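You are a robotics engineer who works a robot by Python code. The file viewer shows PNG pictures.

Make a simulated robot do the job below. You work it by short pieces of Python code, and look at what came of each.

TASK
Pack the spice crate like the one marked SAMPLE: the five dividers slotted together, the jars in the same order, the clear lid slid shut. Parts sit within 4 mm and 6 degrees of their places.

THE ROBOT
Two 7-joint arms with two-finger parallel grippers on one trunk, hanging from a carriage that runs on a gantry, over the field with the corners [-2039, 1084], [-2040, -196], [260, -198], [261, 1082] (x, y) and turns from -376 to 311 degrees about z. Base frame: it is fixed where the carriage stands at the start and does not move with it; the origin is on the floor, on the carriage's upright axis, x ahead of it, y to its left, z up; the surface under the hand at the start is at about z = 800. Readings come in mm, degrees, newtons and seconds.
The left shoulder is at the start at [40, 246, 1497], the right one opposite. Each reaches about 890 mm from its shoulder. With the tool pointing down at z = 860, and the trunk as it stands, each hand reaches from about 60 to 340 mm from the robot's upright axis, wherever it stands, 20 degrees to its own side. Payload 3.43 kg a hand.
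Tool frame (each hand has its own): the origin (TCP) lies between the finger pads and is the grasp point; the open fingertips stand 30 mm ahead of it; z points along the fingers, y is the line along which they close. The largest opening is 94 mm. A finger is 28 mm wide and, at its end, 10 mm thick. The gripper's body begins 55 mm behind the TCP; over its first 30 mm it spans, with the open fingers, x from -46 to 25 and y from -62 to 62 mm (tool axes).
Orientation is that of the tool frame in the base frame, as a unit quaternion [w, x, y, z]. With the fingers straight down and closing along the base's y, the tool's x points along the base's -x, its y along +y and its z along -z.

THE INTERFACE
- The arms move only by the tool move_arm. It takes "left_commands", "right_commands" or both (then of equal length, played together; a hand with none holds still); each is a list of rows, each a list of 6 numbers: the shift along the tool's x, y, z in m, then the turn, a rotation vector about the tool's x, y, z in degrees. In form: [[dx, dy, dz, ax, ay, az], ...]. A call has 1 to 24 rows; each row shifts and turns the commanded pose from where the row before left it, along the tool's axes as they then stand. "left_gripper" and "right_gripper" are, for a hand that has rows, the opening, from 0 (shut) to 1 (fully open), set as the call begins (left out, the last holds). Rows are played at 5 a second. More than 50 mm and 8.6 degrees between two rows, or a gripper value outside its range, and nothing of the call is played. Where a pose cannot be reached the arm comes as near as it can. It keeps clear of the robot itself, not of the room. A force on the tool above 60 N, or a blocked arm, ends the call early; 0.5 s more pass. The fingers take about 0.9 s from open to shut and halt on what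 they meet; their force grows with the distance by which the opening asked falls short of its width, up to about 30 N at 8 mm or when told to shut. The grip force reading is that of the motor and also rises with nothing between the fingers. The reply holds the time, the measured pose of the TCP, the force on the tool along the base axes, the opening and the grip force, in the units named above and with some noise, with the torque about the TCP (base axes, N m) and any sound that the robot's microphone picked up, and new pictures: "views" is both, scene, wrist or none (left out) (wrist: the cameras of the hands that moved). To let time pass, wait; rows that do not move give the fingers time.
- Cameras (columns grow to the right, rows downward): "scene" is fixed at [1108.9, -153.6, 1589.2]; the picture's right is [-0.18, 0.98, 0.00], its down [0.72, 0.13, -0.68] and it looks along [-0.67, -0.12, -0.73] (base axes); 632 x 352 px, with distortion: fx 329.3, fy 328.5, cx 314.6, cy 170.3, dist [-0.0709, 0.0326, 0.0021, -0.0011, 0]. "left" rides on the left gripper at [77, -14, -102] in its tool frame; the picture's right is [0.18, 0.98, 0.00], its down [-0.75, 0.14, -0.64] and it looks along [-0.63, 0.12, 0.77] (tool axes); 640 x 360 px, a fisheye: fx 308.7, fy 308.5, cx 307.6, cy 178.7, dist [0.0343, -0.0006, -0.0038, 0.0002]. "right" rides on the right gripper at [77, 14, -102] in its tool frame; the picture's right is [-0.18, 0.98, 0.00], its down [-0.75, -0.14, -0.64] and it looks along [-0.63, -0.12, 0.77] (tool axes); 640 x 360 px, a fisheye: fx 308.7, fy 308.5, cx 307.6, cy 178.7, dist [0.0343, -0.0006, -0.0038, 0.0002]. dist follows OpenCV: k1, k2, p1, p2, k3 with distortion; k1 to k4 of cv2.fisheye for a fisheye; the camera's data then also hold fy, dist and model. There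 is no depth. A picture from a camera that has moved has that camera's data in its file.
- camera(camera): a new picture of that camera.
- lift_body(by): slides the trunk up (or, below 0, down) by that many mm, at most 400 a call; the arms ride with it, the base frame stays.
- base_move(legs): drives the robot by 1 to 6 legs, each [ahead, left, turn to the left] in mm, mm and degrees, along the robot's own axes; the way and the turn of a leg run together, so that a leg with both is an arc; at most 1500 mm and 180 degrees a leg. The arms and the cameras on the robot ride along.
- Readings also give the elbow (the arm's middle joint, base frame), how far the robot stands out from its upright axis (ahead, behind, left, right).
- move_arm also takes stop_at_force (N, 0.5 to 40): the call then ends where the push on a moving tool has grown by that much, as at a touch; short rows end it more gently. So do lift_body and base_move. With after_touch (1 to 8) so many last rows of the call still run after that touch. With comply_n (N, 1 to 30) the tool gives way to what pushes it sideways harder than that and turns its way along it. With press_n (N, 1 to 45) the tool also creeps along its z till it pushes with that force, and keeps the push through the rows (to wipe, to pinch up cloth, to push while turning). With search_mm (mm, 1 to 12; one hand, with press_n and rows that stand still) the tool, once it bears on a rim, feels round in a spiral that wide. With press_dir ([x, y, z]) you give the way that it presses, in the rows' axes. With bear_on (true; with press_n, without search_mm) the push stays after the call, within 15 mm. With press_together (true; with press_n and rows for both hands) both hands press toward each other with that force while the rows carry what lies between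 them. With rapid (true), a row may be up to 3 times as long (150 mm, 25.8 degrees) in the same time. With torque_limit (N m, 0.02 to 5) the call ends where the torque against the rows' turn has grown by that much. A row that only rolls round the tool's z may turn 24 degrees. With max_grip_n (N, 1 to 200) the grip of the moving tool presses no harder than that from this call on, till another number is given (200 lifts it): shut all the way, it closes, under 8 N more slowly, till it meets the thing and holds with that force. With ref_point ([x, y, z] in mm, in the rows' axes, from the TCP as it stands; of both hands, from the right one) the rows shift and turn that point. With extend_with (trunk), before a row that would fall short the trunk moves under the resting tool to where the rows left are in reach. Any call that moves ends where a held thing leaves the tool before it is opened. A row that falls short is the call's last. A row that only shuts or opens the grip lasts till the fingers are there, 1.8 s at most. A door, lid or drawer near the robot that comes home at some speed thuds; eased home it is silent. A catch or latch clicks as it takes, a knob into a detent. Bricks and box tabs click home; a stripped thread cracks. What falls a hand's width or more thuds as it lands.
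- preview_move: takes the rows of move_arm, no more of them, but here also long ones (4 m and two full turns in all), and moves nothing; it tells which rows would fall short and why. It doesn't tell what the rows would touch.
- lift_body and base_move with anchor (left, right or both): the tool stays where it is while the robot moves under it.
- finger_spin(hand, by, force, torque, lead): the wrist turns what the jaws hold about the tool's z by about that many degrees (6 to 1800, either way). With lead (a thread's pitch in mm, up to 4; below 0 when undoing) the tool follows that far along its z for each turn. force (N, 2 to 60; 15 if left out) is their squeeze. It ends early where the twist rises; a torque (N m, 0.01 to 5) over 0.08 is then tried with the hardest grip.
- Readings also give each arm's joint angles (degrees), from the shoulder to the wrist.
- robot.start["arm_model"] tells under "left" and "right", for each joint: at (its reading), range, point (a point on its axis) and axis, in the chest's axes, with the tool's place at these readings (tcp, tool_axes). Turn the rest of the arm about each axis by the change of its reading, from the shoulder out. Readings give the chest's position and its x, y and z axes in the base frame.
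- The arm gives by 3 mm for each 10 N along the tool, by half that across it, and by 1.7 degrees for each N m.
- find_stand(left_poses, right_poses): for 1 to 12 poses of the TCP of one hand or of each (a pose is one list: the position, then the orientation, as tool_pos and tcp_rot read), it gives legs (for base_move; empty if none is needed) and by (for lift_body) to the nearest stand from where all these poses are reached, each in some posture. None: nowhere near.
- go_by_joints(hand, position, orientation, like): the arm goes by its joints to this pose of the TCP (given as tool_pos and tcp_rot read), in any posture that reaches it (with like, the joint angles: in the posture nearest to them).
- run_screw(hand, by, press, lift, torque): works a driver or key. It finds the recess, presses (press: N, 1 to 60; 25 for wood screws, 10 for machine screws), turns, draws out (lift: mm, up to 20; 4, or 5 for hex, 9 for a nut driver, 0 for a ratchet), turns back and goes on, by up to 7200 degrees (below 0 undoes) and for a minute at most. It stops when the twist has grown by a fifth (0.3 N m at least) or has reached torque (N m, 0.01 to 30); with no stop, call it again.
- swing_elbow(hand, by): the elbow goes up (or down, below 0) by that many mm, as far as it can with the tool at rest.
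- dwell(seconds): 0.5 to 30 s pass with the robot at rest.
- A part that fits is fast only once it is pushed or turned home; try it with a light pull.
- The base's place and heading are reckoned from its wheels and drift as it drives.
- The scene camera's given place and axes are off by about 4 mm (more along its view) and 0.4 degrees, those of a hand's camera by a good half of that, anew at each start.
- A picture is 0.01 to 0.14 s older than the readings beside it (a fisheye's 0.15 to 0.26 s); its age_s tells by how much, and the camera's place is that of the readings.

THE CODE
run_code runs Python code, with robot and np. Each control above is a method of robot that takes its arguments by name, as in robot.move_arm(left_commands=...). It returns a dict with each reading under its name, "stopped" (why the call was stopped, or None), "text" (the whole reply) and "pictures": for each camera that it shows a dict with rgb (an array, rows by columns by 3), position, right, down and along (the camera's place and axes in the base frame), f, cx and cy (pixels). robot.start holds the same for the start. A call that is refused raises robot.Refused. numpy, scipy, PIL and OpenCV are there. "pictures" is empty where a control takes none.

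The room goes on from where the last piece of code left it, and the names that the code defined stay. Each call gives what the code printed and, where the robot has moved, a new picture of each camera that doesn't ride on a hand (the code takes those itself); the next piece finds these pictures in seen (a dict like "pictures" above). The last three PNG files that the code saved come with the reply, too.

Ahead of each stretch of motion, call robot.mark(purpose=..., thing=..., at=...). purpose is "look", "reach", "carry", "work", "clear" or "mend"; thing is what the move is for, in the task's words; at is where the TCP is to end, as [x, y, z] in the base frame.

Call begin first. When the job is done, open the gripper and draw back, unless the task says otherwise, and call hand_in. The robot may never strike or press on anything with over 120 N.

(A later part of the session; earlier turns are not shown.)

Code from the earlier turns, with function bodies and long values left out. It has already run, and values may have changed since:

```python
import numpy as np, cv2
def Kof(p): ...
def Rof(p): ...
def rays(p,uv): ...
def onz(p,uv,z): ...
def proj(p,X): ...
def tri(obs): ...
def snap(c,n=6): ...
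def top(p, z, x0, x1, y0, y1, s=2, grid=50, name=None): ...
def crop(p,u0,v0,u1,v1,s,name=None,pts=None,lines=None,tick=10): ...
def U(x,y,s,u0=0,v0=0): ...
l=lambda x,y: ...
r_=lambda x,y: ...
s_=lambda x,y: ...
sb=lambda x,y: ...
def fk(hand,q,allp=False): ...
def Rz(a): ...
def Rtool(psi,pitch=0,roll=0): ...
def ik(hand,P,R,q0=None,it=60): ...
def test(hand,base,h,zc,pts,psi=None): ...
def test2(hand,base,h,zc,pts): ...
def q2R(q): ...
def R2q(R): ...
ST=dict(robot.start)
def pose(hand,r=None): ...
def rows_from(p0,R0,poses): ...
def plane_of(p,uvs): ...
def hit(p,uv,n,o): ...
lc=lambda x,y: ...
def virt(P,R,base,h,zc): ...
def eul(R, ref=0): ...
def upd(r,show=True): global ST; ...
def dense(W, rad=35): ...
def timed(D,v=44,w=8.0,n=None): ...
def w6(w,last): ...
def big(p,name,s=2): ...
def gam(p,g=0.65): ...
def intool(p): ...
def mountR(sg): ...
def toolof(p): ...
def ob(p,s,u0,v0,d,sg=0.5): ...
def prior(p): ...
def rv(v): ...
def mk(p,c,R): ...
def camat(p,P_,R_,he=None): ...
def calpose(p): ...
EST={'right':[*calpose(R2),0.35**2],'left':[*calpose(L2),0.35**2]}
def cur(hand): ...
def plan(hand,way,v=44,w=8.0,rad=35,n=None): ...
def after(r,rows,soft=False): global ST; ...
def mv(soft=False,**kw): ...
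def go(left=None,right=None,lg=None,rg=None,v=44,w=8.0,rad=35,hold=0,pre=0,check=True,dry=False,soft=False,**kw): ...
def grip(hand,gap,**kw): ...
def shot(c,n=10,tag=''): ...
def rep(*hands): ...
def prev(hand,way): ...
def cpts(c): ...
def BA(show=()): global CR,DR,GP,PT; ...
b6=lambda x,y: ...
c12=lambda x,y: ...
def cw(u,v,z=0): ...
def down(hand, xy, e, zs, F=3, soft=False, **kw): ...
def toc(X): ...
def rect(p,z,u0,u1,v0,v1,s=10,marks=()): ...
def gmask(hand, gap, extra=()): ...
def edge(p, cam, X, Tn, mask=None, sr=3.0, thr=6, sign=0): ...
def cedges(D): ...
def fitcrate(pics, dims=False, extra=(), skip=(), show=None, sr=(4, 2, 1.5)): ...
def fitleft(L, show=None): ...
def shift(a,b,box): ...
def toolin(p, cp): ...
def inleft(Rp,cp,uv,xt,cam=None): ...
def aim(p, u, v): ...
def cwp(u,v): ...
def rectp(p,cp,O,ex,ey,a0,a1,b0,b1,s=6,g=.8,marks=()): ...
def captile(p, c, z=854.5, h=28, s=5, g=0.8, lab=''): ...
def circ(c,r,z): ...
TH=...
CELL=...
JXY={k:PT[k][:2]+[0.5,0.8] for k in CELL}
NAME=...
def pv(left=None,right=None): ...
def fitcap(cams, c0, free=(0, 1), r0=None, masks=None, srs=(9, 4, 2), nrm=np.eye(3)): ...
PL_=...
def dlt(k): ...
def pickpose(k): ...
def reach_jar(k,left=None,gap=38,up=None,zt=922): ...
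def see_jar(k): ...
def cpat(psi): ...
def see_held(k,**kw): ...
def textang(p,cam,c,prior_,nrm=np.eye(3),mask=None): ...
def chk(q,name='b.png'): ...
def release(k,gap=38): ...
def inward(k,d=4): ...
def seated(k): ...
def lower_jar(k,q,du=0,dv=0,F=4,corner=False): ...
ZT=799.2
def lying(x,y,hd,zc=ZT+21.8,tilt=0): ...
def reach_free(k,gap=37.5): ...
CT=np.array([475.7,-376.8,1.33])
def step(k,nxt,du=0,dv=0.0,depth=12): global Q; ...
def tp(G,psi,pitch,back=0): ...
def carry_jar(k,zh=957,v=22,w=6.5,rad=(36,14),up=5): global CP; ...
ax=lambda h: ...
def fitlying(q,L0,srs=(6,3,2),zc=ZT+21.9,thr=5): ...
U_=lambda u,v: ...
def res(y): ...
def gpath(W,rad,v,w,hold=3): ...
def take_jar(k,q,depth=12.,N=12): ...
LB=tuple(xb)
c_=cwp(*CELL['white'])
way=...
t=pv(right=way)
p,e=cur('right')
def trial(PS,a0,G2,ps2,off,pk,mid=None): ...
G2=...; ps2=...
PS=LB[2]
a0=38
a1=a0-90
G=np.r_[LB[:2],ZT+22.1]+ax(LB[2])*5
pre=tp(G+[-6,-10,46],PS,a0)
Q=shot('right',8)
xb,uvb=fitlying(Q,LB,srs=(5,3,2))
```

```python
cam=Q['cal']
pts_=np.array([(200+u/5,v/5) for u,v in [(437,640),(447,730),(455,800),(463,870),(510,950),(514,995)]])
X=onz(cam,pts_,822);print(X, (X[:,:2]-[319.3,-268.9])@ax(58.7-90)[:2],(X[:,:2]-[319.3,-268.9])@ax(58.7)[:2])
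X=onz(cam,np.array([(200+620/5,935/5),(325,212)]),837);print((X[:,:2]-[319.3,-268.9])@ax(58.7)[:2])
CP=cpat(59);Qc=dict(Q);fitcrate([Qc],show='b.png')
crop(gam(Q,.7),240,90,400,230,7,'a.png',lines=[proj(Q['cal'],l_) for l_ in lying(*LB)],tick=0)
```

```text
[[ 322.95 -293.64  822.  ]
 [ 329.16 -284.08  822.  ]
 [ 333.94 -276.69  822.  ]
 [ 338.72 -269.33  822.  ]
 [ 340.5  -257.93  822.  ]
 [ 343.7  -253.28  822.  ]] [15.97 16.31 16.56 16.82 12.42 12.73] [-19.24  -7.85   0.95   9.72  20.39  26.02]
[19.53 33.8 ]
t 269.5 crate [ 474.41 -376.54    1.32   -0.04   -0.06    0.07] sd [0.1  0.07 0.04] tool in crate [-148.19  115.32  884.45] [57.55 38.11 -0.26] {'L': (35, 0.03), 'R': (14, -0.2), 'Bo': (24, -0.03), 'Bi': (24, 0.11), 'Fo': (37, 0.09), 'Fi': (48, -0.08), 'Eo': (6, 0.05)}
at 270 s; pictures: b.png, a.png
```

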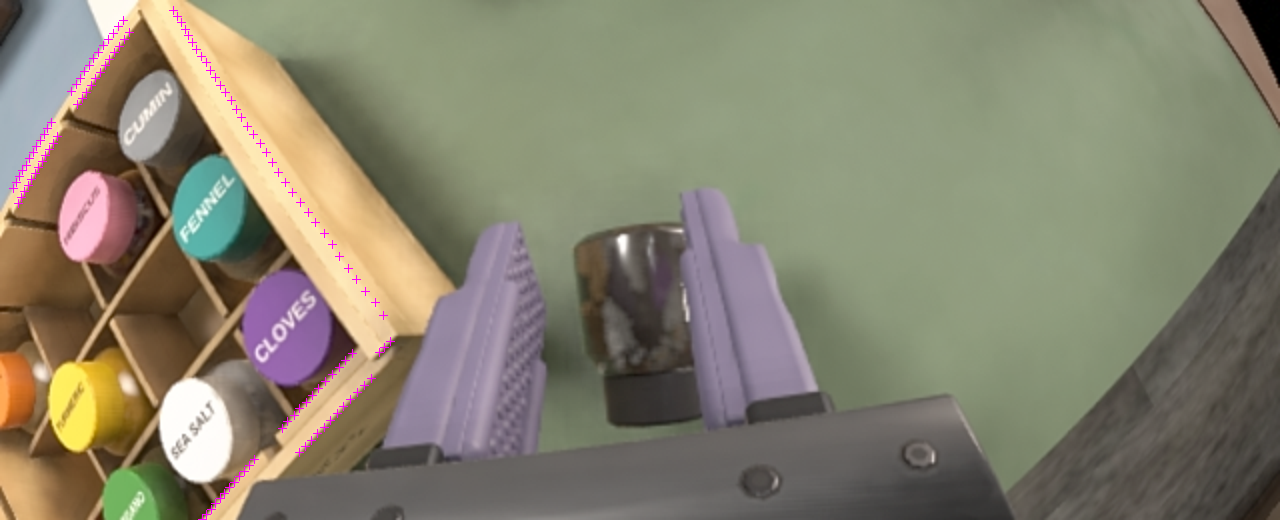

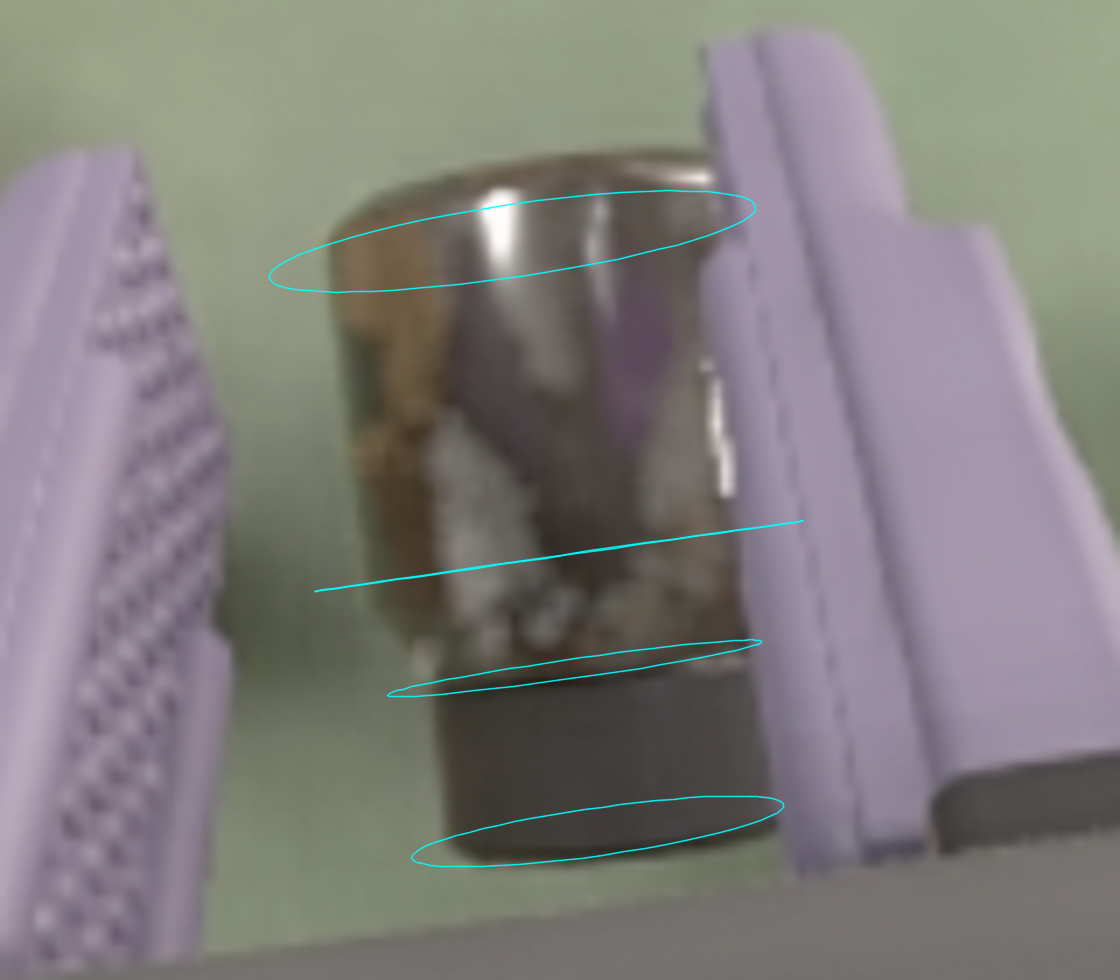

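```python
LB=(314.9,-266.2,57.0);PS=LB[2];G=np.r_[LB[:2],ZT+21.4]+ax(LB[2])*5
p,e=cur('right');G0=p+EST['right'][1]@[0,0,21]
fs=np.linspace(0,1,11)[1:]
P=[tp(np.r_[G0[:2]+(G[:2]-G0[:2])*min(1,f*2.2),G0[2]+(G[2]-G0[2])*np.interp(f,[0,.2,1],[0,.08,1])],PS,a0) for f in fs]
rows=rows_from(*EST['right'][:2],[(np.array(w[:3]),Rtool(*w[3:])) for w in P])
t=robot.preview_move(right_commands=rows)['text'];print(t)
if 'every row' in t:
    r=mv(right_commands=rows,right_gripper=62/94,stop_at_force=5);rep('right')
    if not r['stopped']:
        grip('right',0,max_grip_n=14);rep('right')
        Qg=shot('right',8)
        crop(gam(Qg,.7),220,40,400,230,5,'a.png',lines=[proj(Qg['cal'],l_) for l_ in lying(*LB)],tick=0)
        if 41<ST['right_finger_gap']<45:
            G2=np.r_[335,-232,ZT+27];ps2=15
            rows=gpath([np.r_[G,PS,a0,0],np.r_[G+[0,0,24],PS-2,a0-7,0],np.r_[G2+[0,0,18],ps2+4,a1+9,0],np.r_[G2+[0,0,8],ps2,a1,0]],[10,8],12,6.5)
            r=mv(right_commands=rows);rep('right')
            Q=shot('right',8);big(gam(Q,.8),'r.png')
            S6=snap('scene',6);crop(S6,270,90,390,200,8,'s.png',tick=0)
```

```text
every row is in reach
right t 272.2 p [ 324.2  -251.27  836.29] e [57.03 37.84  0.06] F [-0.3, -0.9, -0.7] T [0.02, -0.02, 0.02] gap 61.8 0.1 q [14.9, 11.2, -97.3, 73.2, 43.0, -101.1, -54.6] innov [array([-0.79, -0.18, -1.46])]
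right t 274.1 p [ 324.1  -251.32  836.05] e [57.05 37.79  0.07] F [-0.1, 0.2, 0.2] T [0.01, 0.0, -0.03] gap 42.6 14.5 q [14.9, 11.2, -97.2, 73.2, 43.0, -101.1, -54.6] innov [array([-0.23, -0.11, -0.56])]
21 every row is in reach
right t 279.2 p [ 318.06 -237.2   848.94] e [ 15.   -51.82   0.06] F [0.3, -0.4, -0.3] T [0.01, -0.01, 0.0] gap 42.6 15.0 q [-33.3, -6.9, 15.6, 85.5, -57.9, -20.2, -39.4] innov [array([-1.21, -1.16,  2.27])]
at 279 s; pictures: scene, a.png, r.png, s.png
```

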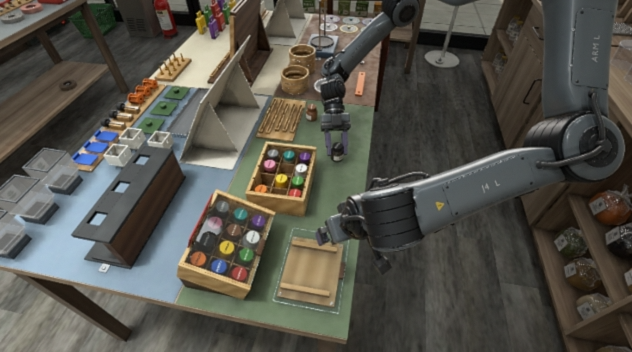

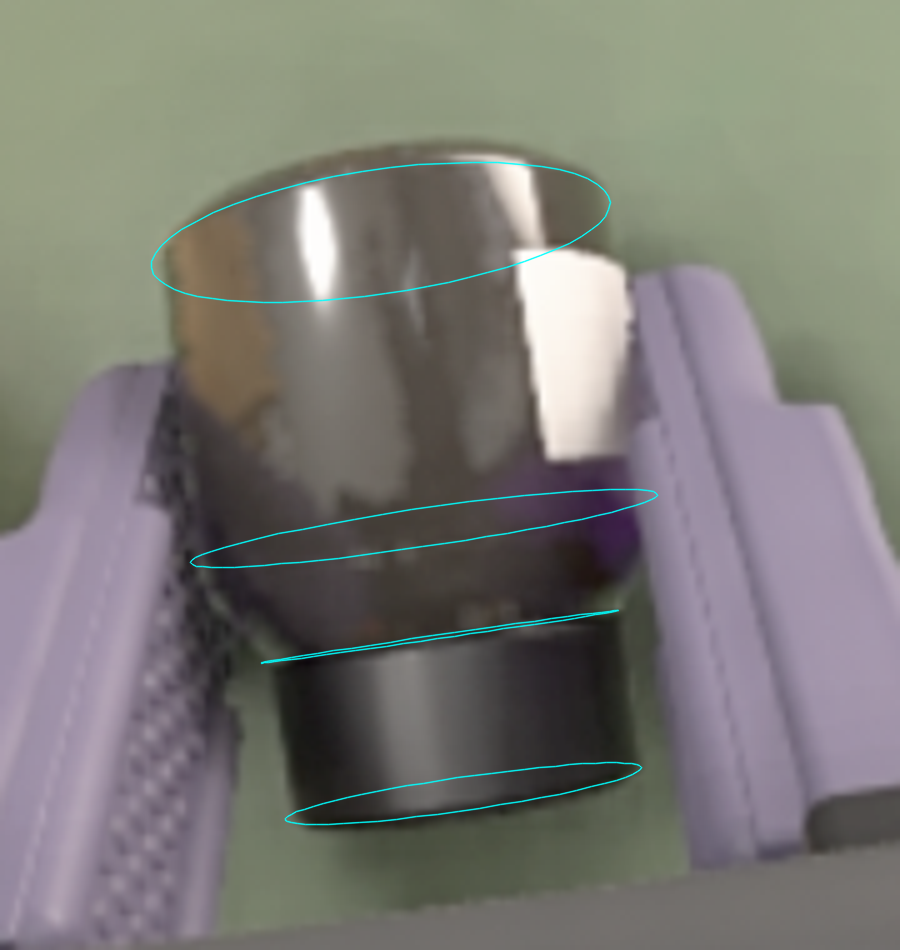

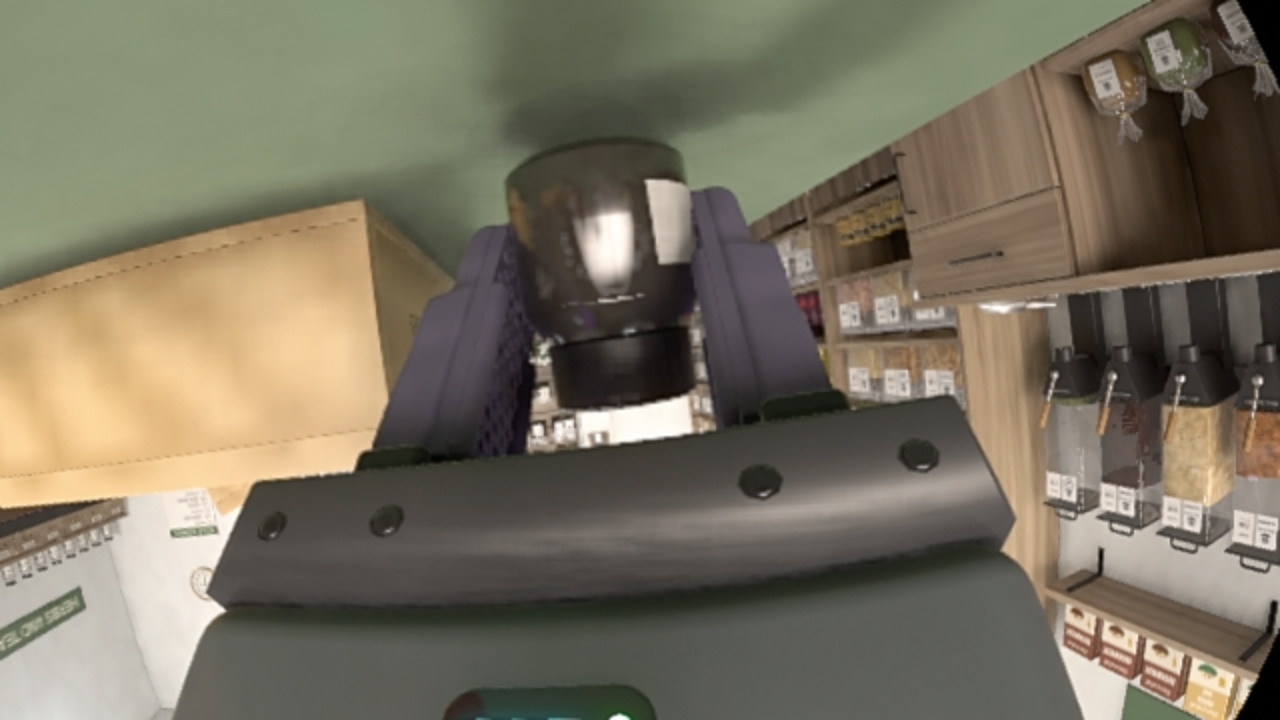

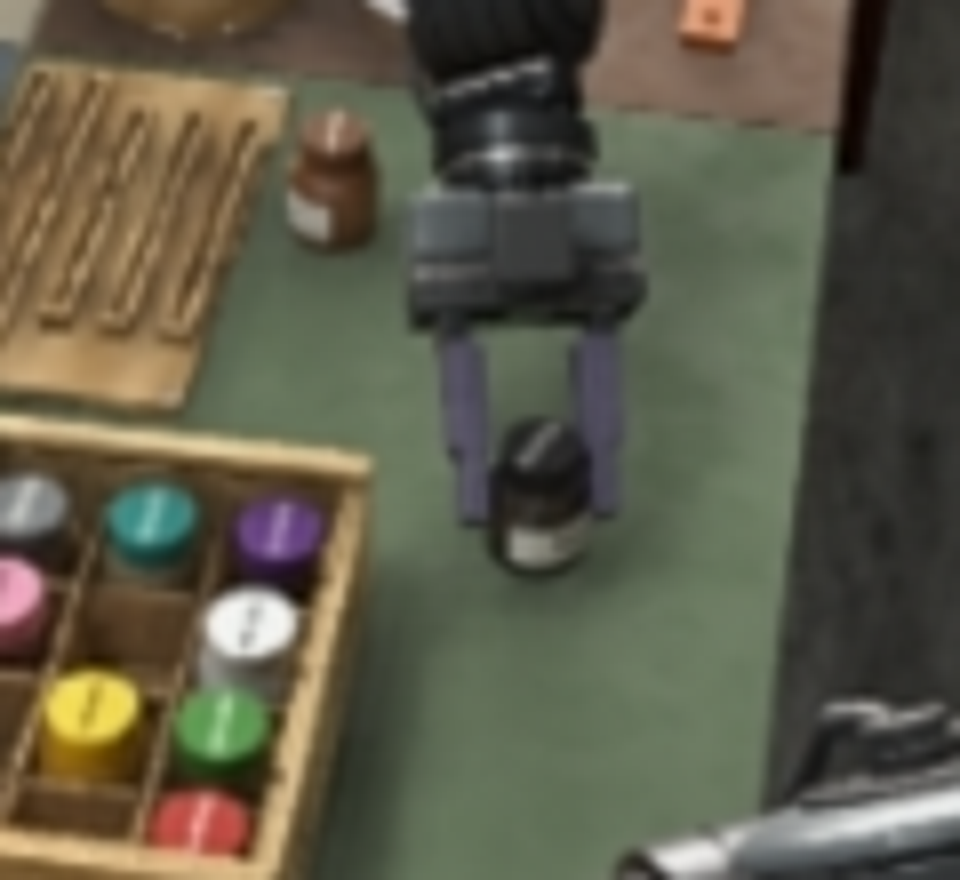

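```python
p,e=cur('right')
r=down('right',p[:2],(e[0],a1,0),[p[2]-d for d in (3,6,8.5,10.5,12,13.5)],F=4)
rep('right');p,e=cur('right');Gn=p+EST['right'][1]@[0,0,21];print(Gn,Gn[2]-27)
if Gn[2]-27<801.6:
    grip('right',55);rep('right')
    S6=snap('scene',6);crop(S6,300,110,370,180,10,'s.png',tick=0)
    JXY['black']=Gn[:2].copy();TH['black']=160.;PL_['black']=(96,3.0);CP=cpat(96)
    xy,pk=pickpose('black');print(xy,pk)
    rows=gpath([np.r_[Gn,e[0],a1,0],np.r_[Gn+[0,0,54],e[0]+3,a1+16,0],np.r_[xy,886,pk-8,-4,0],np.r_[xy,878,pk,0,0]],[12,6],20,7.5)
    robot.mark(purpose='reach',thing='pepper jar',at=[xy[0],xy[1],872.7])
    mv(right_commands=rows);rep('right')
    Q=see_jar('black')
```

```text
STOPPED: stopped in row 5 (right hand): the force on the tool changed by as much as was asked; the commanded pose now lies on the row's line, as far along as the tool got
right t 280.8 p [ 319.45 -237.39  839.63] e [ 15.13 -52.19   0.05] F [-0.2, 0.5, -0.6] T [-0.01, -0.02, 0.03] gap 42.6 14.6 q [-32.2, -6.4, 15.3, 82.7, -57.3, -18.9, -40.6] innov [array([ 1.39, -0.18,  4.19])]
[ 335.47 -233.07  826.76] 799.7558980581252
right t 281.5 p [ 319.37 -237.22  840.11] e [ 15.14 -52.18   0.07] F [-0.6, -0.3, 0.3] T [-0.01, -0.01, 0.01] gap 55.4 0.0 q [-32.2, -6.3, 15.3, 82.7, -57.4, -18.8, -40.6] innov [array([-0.16,  0.3 ,  0.88])]
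[ 336.2  -230.16] 75.99999999999999
17 every row is in reach
right t 285.0 p [ 336.24 -229.85  899.58] e [75.94 -0.16 -0.2 ] F [-0.6, -0.6, 0.2] T [-0.02, -0.01, 0.03] gap 55.4 0.2 q [-14.5, 19.8, -39.7, 105.7, -34.8, -80.3, -43.3] innov [array([0.05, 0.38, 0.73])]
black cap [ 335.14 -231.58] moved [-0.33  1.49] res 0.25 72 text 160.4 160.0
at 285 s; pictures: scene, s.png, j.png
```

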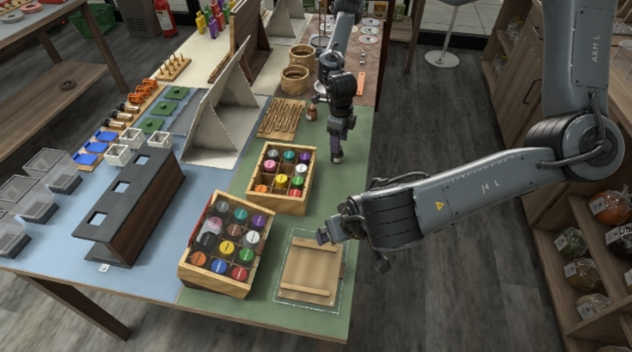

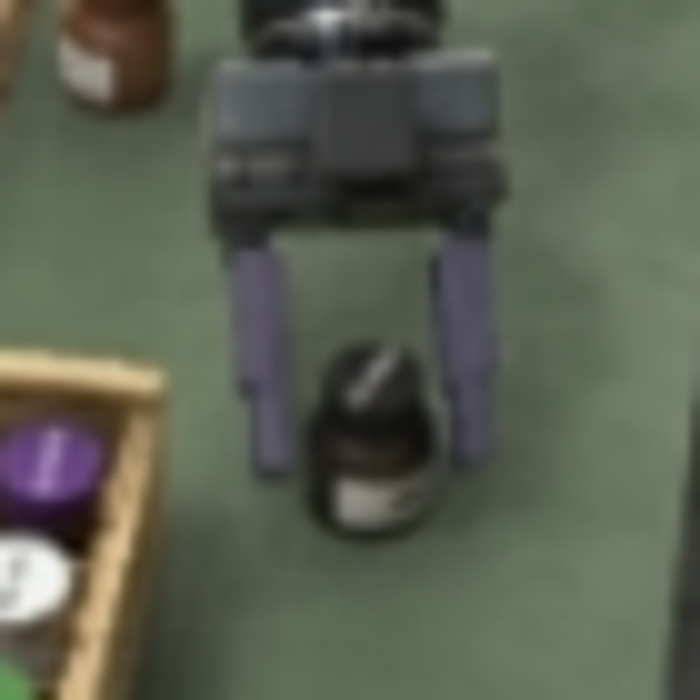

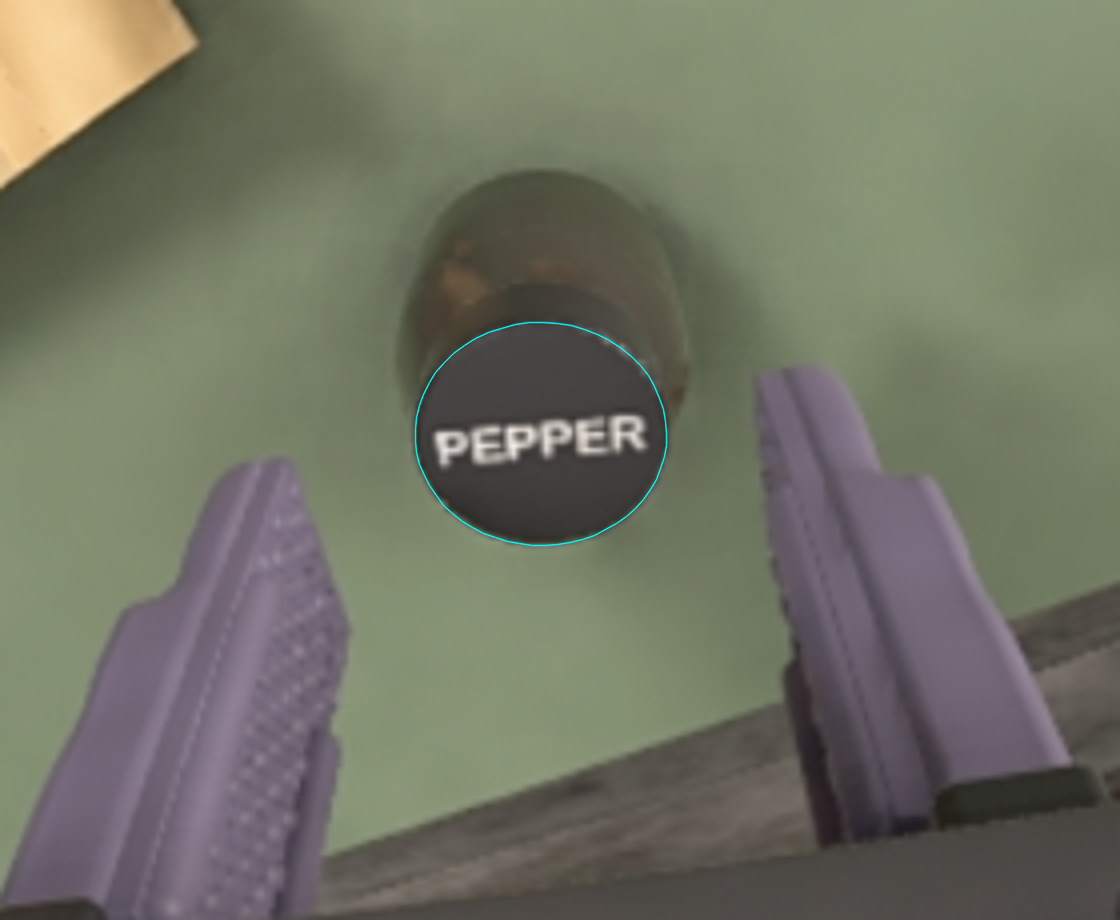

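```python
c_=cwp(*CELL['black'])
t=pv(right=[(336,-229,872,76),(336,-229,962,76),(c_[0],c_[1]+3,957,97),(c_[0],c_[1]+3,877,97)]);print(t,ST['right_elbow'])
if 'every row' in t:
    take_jar('black',Q,12)
    if 31.5<ST['right_finger_gap']<34.2 and ST['right_grasp_force']>8:
        Q=carry_jar('black',v=23);chk(Q)
```

```text
every row is in reach [-0.5, -256.1, 1175.1]
right t 287.1 p [ 336.05 -228.21  872.69] e [76.42  0.32 -0.17] F [0.2, 0.2, 0.2] T [0.01, 0.02, -0.02] gap 33.0 10.7 q [-10.0, 22.3, -46.7, 100.6, -30.5, -75.7, -41.7] innov [array([0.26, 0.36, 0.  ])]
right t 291.2 p [ 499.16 -422.31  956.58] e [97.17 -0.03  0.29] F [0.6, -0.7, -0.4] T [-0.02, 0.02, -0.01] gap 32.9 10.7 q [10.8, -3.5, -9.6, 80.2, -48.5, -91.7, -83.6] innov [array([-2.61, -0.67, -0.48])]
black in hand [ 3.31 -0.17 17.99] res 0.24 41 text 83.9 83.9
t 291.2 crate [ 474.41 -376.11    1.45   -0.71    0.05   -0.02] sd [0.18 0.08 0.04] tool in crate [ 23.57 -46.81 955.87] [95.72 -0.07  0.32] {'L': (34, 0.04), 'R': (24, -0.06), 'Bo': (48, -0.04), 'Bi': (44, 0.07), 'Fo': (13, -0.06), 'Fi': (17, -0.16)}
at 291 s; pictures: scene, a.png, j.png, b.png
```

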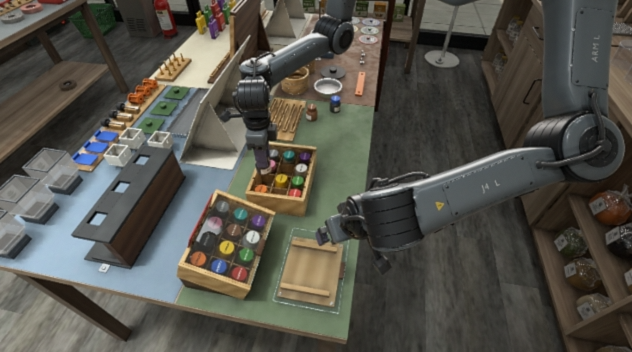

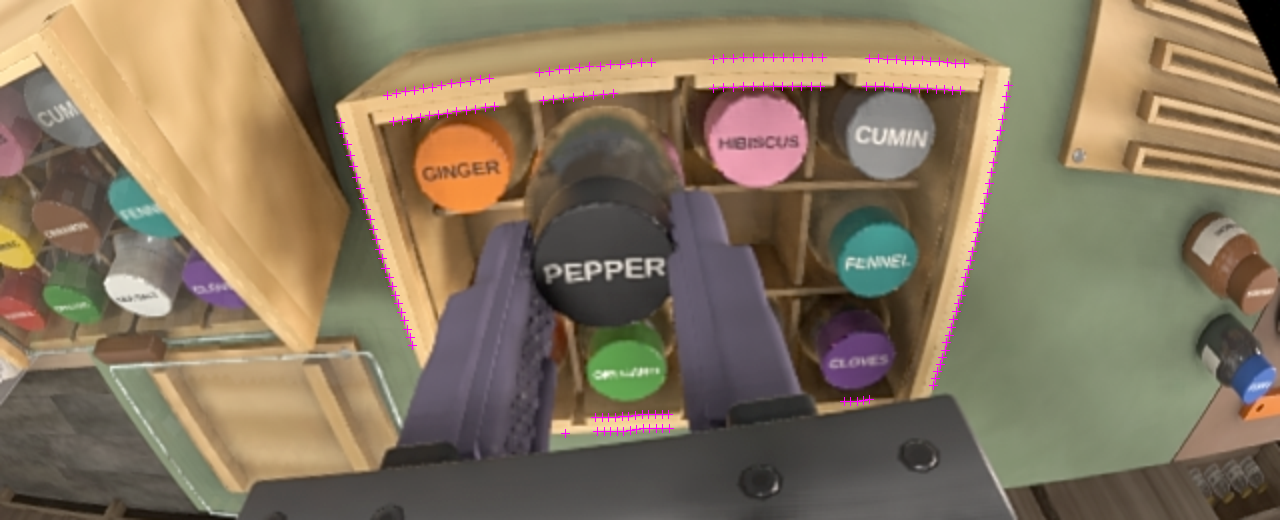

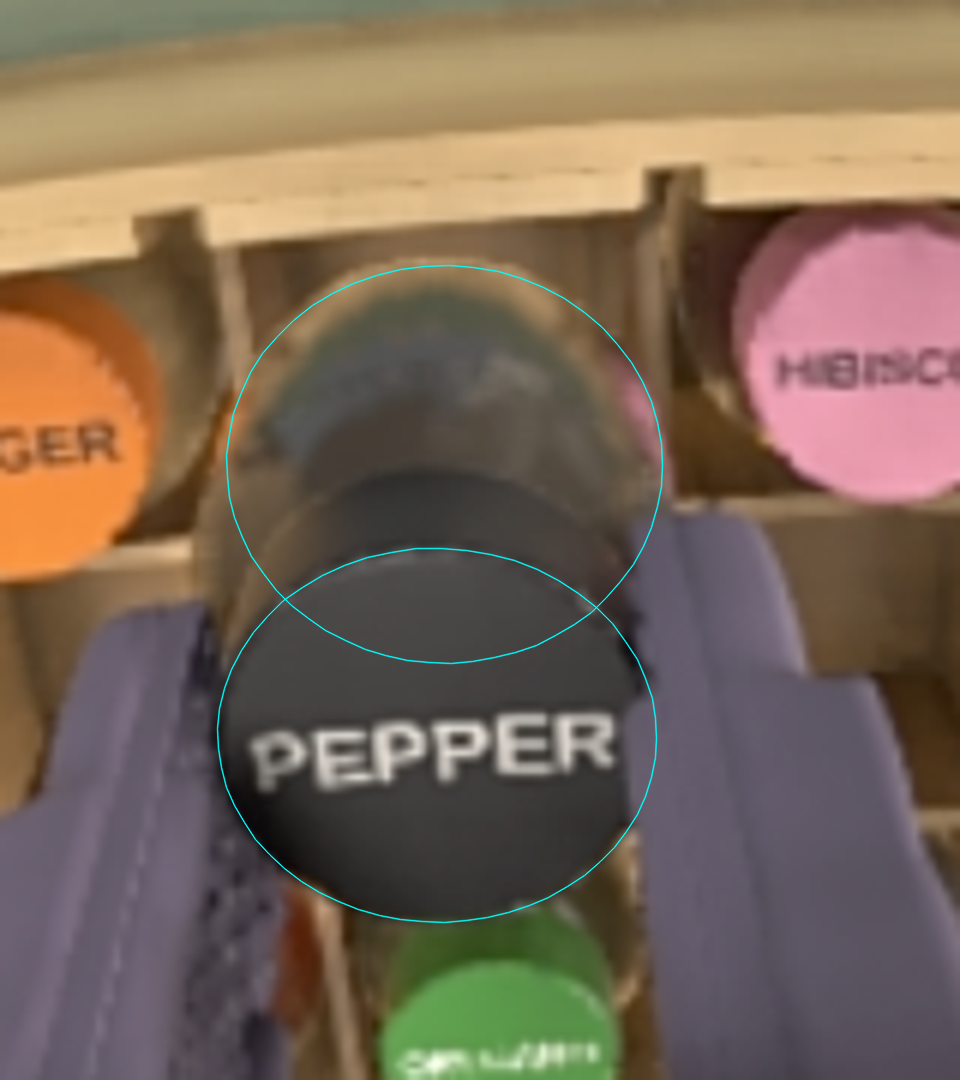

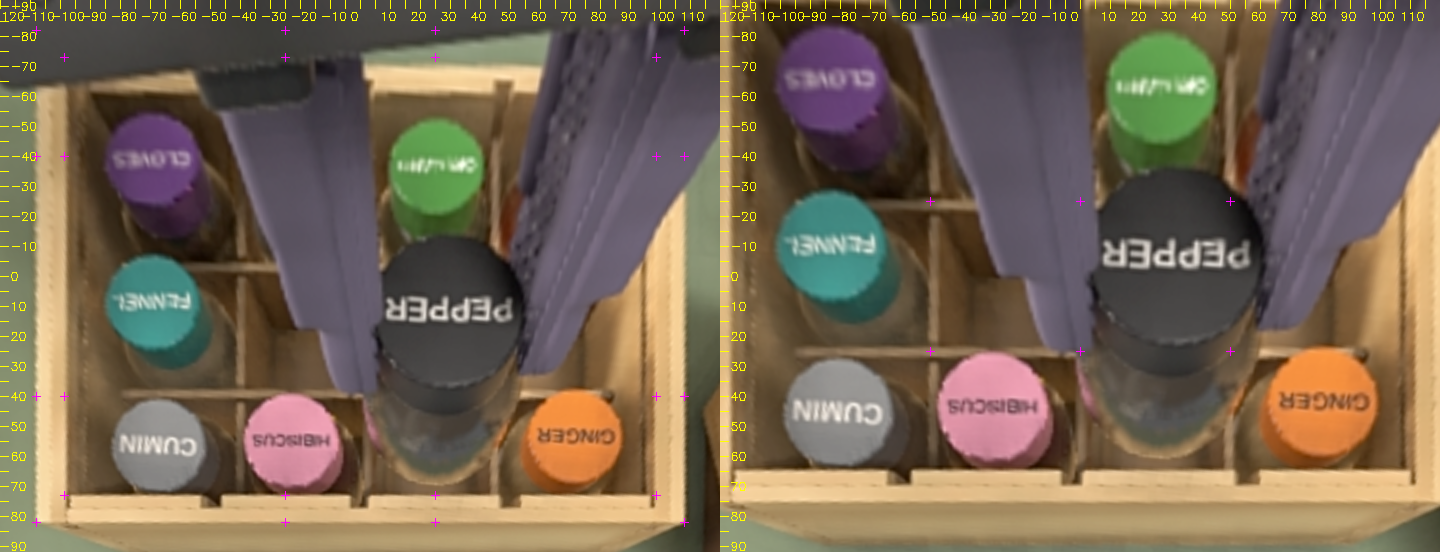

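```python
PL_['blue']=(6,-3.0);PL_['brown']=(129,3.0)
xy,pk=pickpose('blue');p,e=cur('right');c_=cwp(*CELL['blue'])
t=pv(right=[(p[0],p[1],878,97),(p[0],p[1],928,97),(280,-350,925,50),(xy[0],xy[1],922,pk),(xy[0],xy[1],872,pk),(xy[0],xy[1],962,pk),(300,-330,962,pk),(c_[0]-3,c_[1],957,7),(c_[0]-3,c_[1],877,7)]);print(xy,pk,t)
lower_jar('black',Q,0.1,0.0)
if seated('black'):
    release('black',39.5)
    if 'every row' in t:
        Q=reach_jar('blue',gap=39.5)
```

```text
[  58.72 -278.91] 5.999999999999988 every row is in reach
STOPPED: stopped in row 21 (right hand): the force on the tool changed by as much as was asked; the commanded pose now lies on the row's line, as far along as the tool got
jar bottom at 803.6
right t 296.2 p [ 501.34 -422.38  877.27] e [97.53  0.06 -0.01] F [0.4, 0.7, -0.5] T [-0.02, -0.01, -0.01] gap 32.9 10.3 q [16.2, 3.5, -23.8, 64.5, -39.3, -74.7, -82.2] innov [array([ 1.  , -0.2 ,  1.79])]
released 42.8 [-0.4, 0.5, -0.8]
right t 301.1 p [  58.63 -280.67  899.69] e [ 6.03  0.04 -0.15] F [-0.9, 0.4, -1.2] T [0.01, 0.01, -0.02] gap 39.3 0.1 q [-59.6, -1.7, 17.7, 118.1, -27.0, -56.7, -38.8] innov [array([-0.09, -1.85,  0.73])]
blue cap [  63.36 -279.51] moved [ 1.66 -0.91] res 0.2 59 text 181.0 180
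at 301 s; pictures: scene, j.png
```

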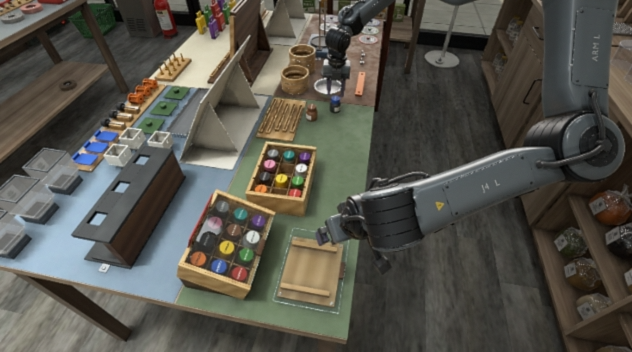

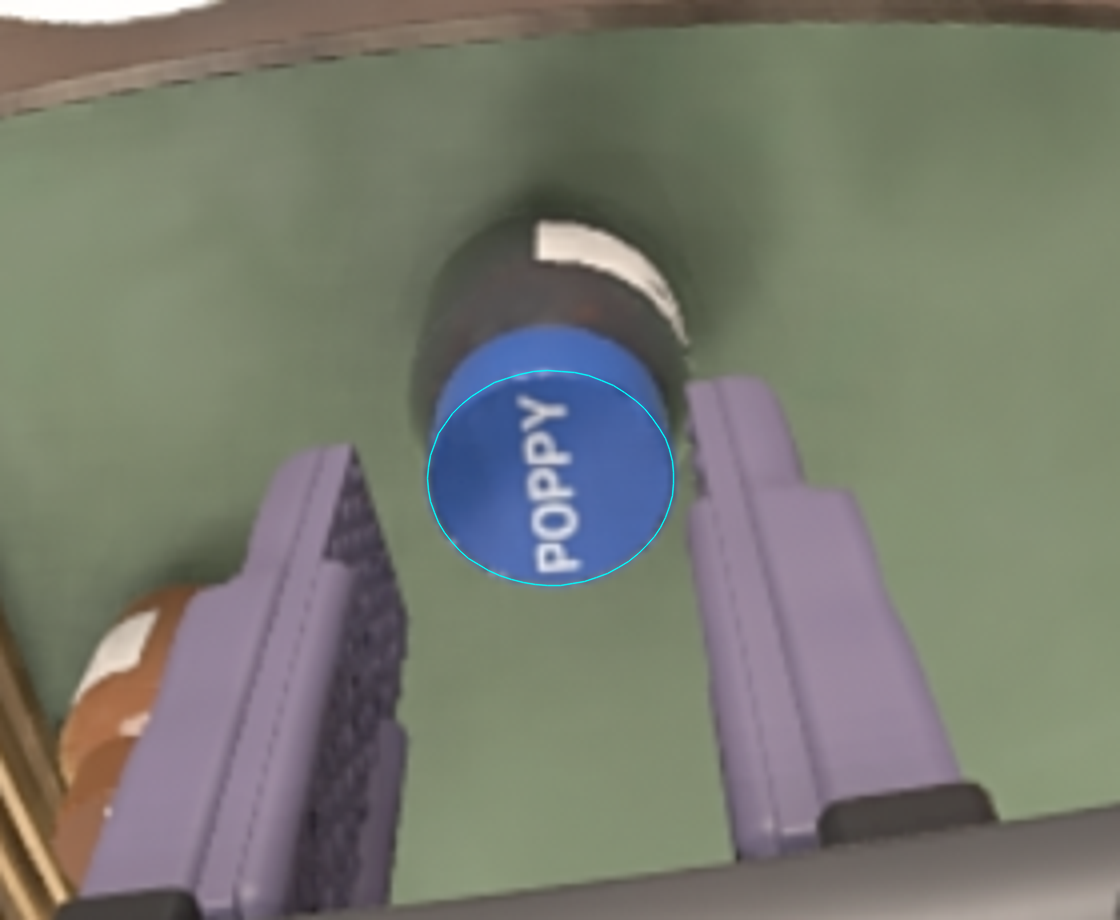

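```python
def carry_far(k,zh=957,n=21):
    global CP
    ps_,x0=PL_[k];ps_=ps_+CT[2];CP=cpat(ps_);xy=cwp(*CELL[k])-(Rtool(ps_)@[x0,0,0])[:2];p,e=cur('right')
    robot.mark(purpose='carry',thing=NAME[k]+' jar',at=[xy[0],xy[1],879])
    D=dense([np.r_[p,e],[p[0],p[1],zh+5,e[0],0,0],[xy[0],xy[1],zh+5,ps_,0,0],[xy[0],xy[1],zh,ps_,0,0]],[40,14])
    d=np.diff(D,axis=0);c=np.maximum(np.linalg.norm(d[:,:3],axis=1)/30,np.linalg.norm(d[:,3:],axis=1)/6.2);s=np.r_[0,np.cumsum(c+1e-9)]
    wts=np.interp(np.linspace(0,1,n),np.linspace(0,1,21),[10,18,22,22,24,27,31,35,38,40,40,40,40,40,38,35,31,26,20,13,6])
    t=np.cumsum(wts)/wts.sum()*s[-1];T=np.stack([np.interp(t,s,D[:,j]) for j in range(6)],1)
    rows=rows_from(*EST['right'][:2],[(q[:3],Rtool(*q[3:])) for q in T])+[[0.]*6]*3
    R_=np.array(rows);print('max step',np.linalg.norm(R_[:,:3],axis=1).max()*1000,np.linalg.norm(R_[:,3:],axis=1).max())
    tx=robot.preview_move(right_commands=rows)['text']
    if 'every row' not in tx: raise RuntimeError(tx)
    r=mv(right_commands=rows);rep('right')
    if r['stopped']: print(r['text']);raise RuntimeError('carry stopped')
    return see_held(k)
take_jar('blue',Q,12)
if 31.5<ST['right_finger_gap']<34.2 and ST['right_grasp_force']>8:
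    Q=carry_far('blue');chk(Q)
```

```text
right t 303.5 p [  61.55 -279.07  873.73] e [ 6.95 -0.06 -0.2 ] F [-0.2, -0.4, -0.4] T [0.0, 0.01, 0.02] gap 32.8 10.0 q [-57.6, 0.1, 14.6, 113.1, -21.8, -54.5, -42.0] innov [array([0.67, 0.47, 0.59])]
max step 38.491522924326176 0.05135251240488172
right t 308.4 p [ 548.86 -372.2   956.53] e [7.45 0.19 0.22] F [0.2, -0.4, -0.8] T [0.0, -0.03, -0.01] gap 32.9 10.1 q [11.6, -5.4, -25.1, 78.5, -11.7, -91.3, -15.3] innov [array([-0.35,  3.2 , -0.47])]
blue in hand [-2.46 -0.53 19.03] res 0.6 43 text 174.6 174.1
t 308.4 crate [ 476.3  -376.74    1.41   -0.97    0.     -0.01] sd [0.24 0.18 0.09] tool in crate [ 72.64   2.76 955.56] [6.04 0.18 0.22] {'R': (10, 0.03), 'Bo': (24, 0.0), 'Bi': (24, -0.02), 'Fo': (19, 0.08), 'Fi': (19, 0.01), 'Eo': (3, 0.02)}
at 308 s; pictures: scene, a.png, j.png, b.png
```

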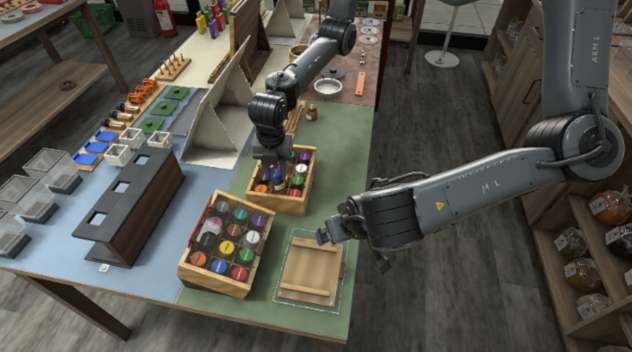

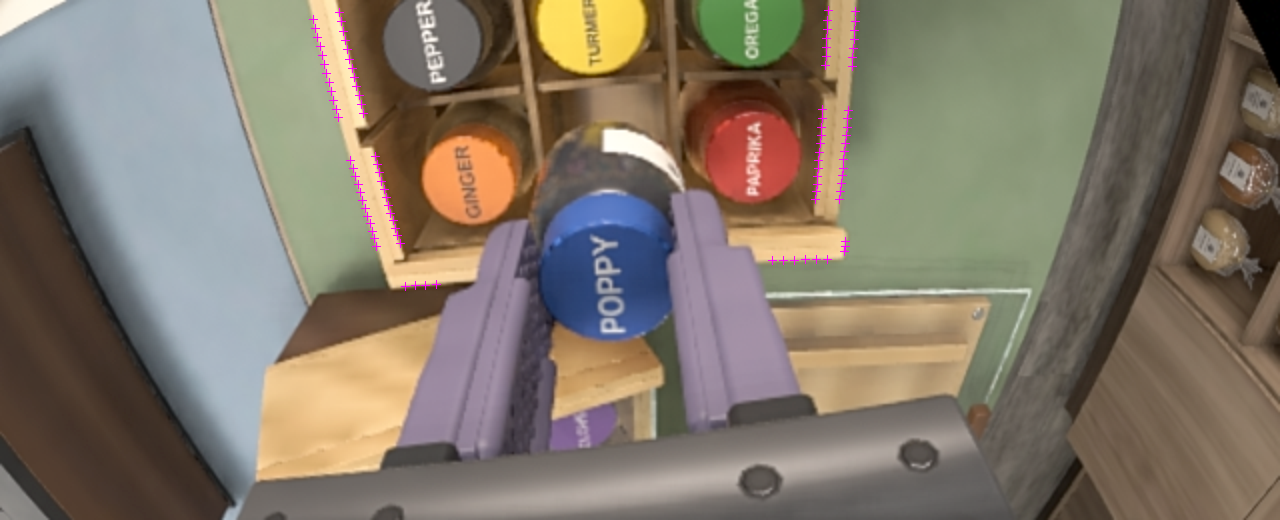

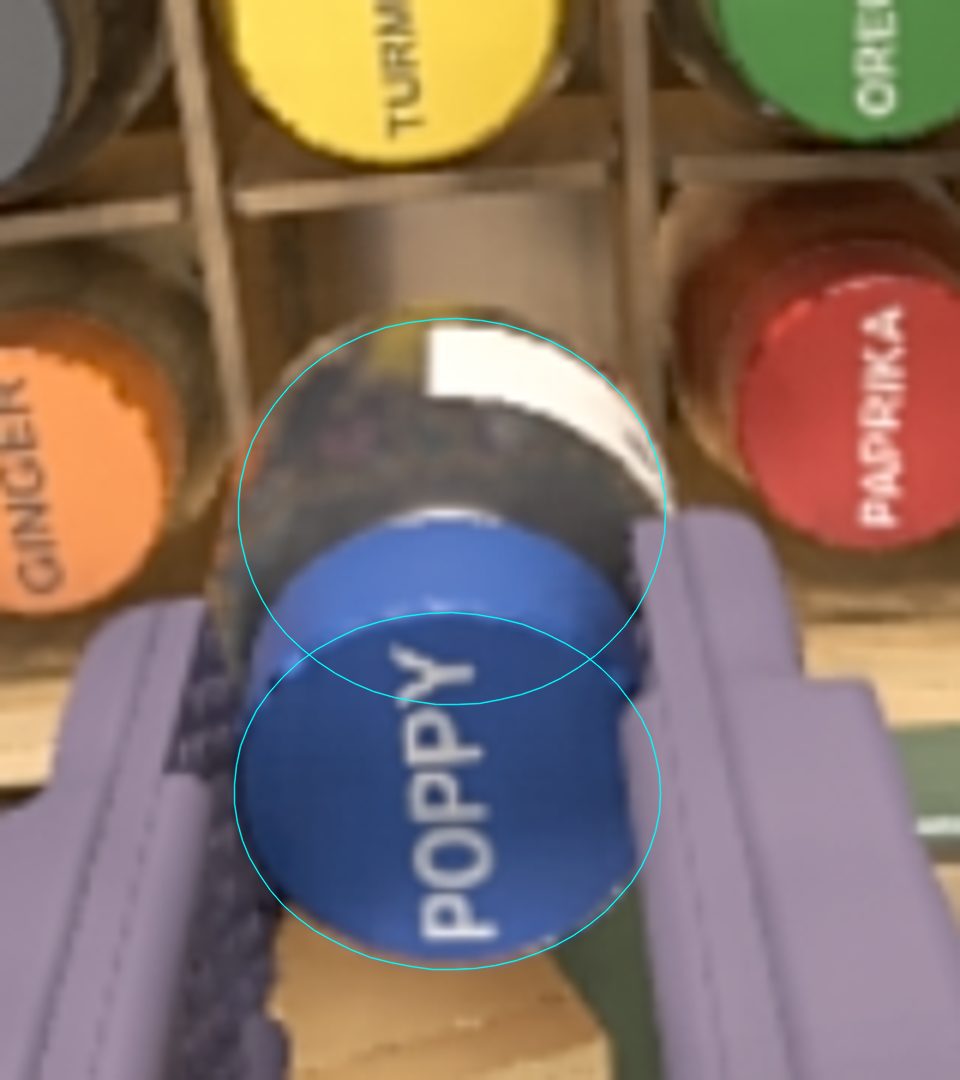

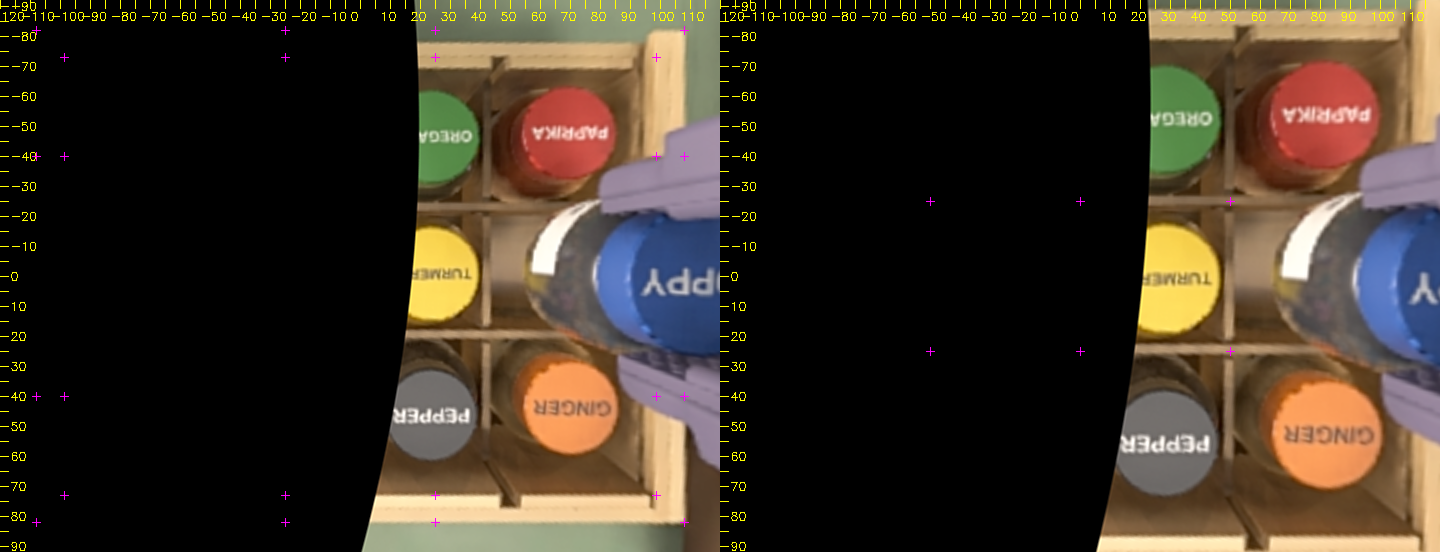

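```python
xy,pk=pickpose('brown');p,e=cur('right');c_=cwp(*CELL['brown'])
t=pv(right=[(p[0],p[1],878,7),(p[0],p[1],928,7),(340,-365,925,-20),(xy[0],xy[1],922,pk),(xy[0],xy[1],872,pk),(xy[0],xy[1],962,pk+20),(290,-370,962,45),(c_[0],c_[1],957,130),(c_[0],c_[1],877,130)]);print(xy,pk,t)
lower_jar('blue',Q,0.4,-0.3)
if seated('blue'):
    release('blue',39.5)
    if 'every row' in t:
        Q=reach_jar('brown',gap=39.5)
```

```text
[ 134.18 -361.23] -46.29999999999998 every row is in reach
STOPPED: stopped in row 21 (right hand): the force on the tool changed by as much as was asked; the commanded pose now lies on the row's line, as far along as the tool got
jar bottom at 804.9
right t 313.2 p [ 548.99 -376.11  879.63] e [7.47 0.15 0.27] F [0.1, -0.2, -0.1] T [0.02, -0.04, -0.01] gap 32.9 10.2 q [15.0, -5.1, -27.3, 62.4, -10.2, -77.8, -15.0] innov [array([-0.25, -0.6 ,  3.1 ])]
released 39.8 [0.0, 1.1, -0.5]
right t 317.8 p [ 134.63 -361.78  899.66] e [-46.31  -0.04  -0.26] F [-0.2, -0.7, -0.9] T [0.02, 0.02, 0.02] gap 39.8 0.1 q [-40.4, -8.0, 23.3, 114.5, -31.8, -71.8, 8.7] innov [array([ 0.48, -0.59,  0.71])]
brown cap [ 131.53 -360.18] moved [-0.57 -1.12] res 0.53 71 text 5.0 4.7
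at 318 s; pictures: scene, j.png
```

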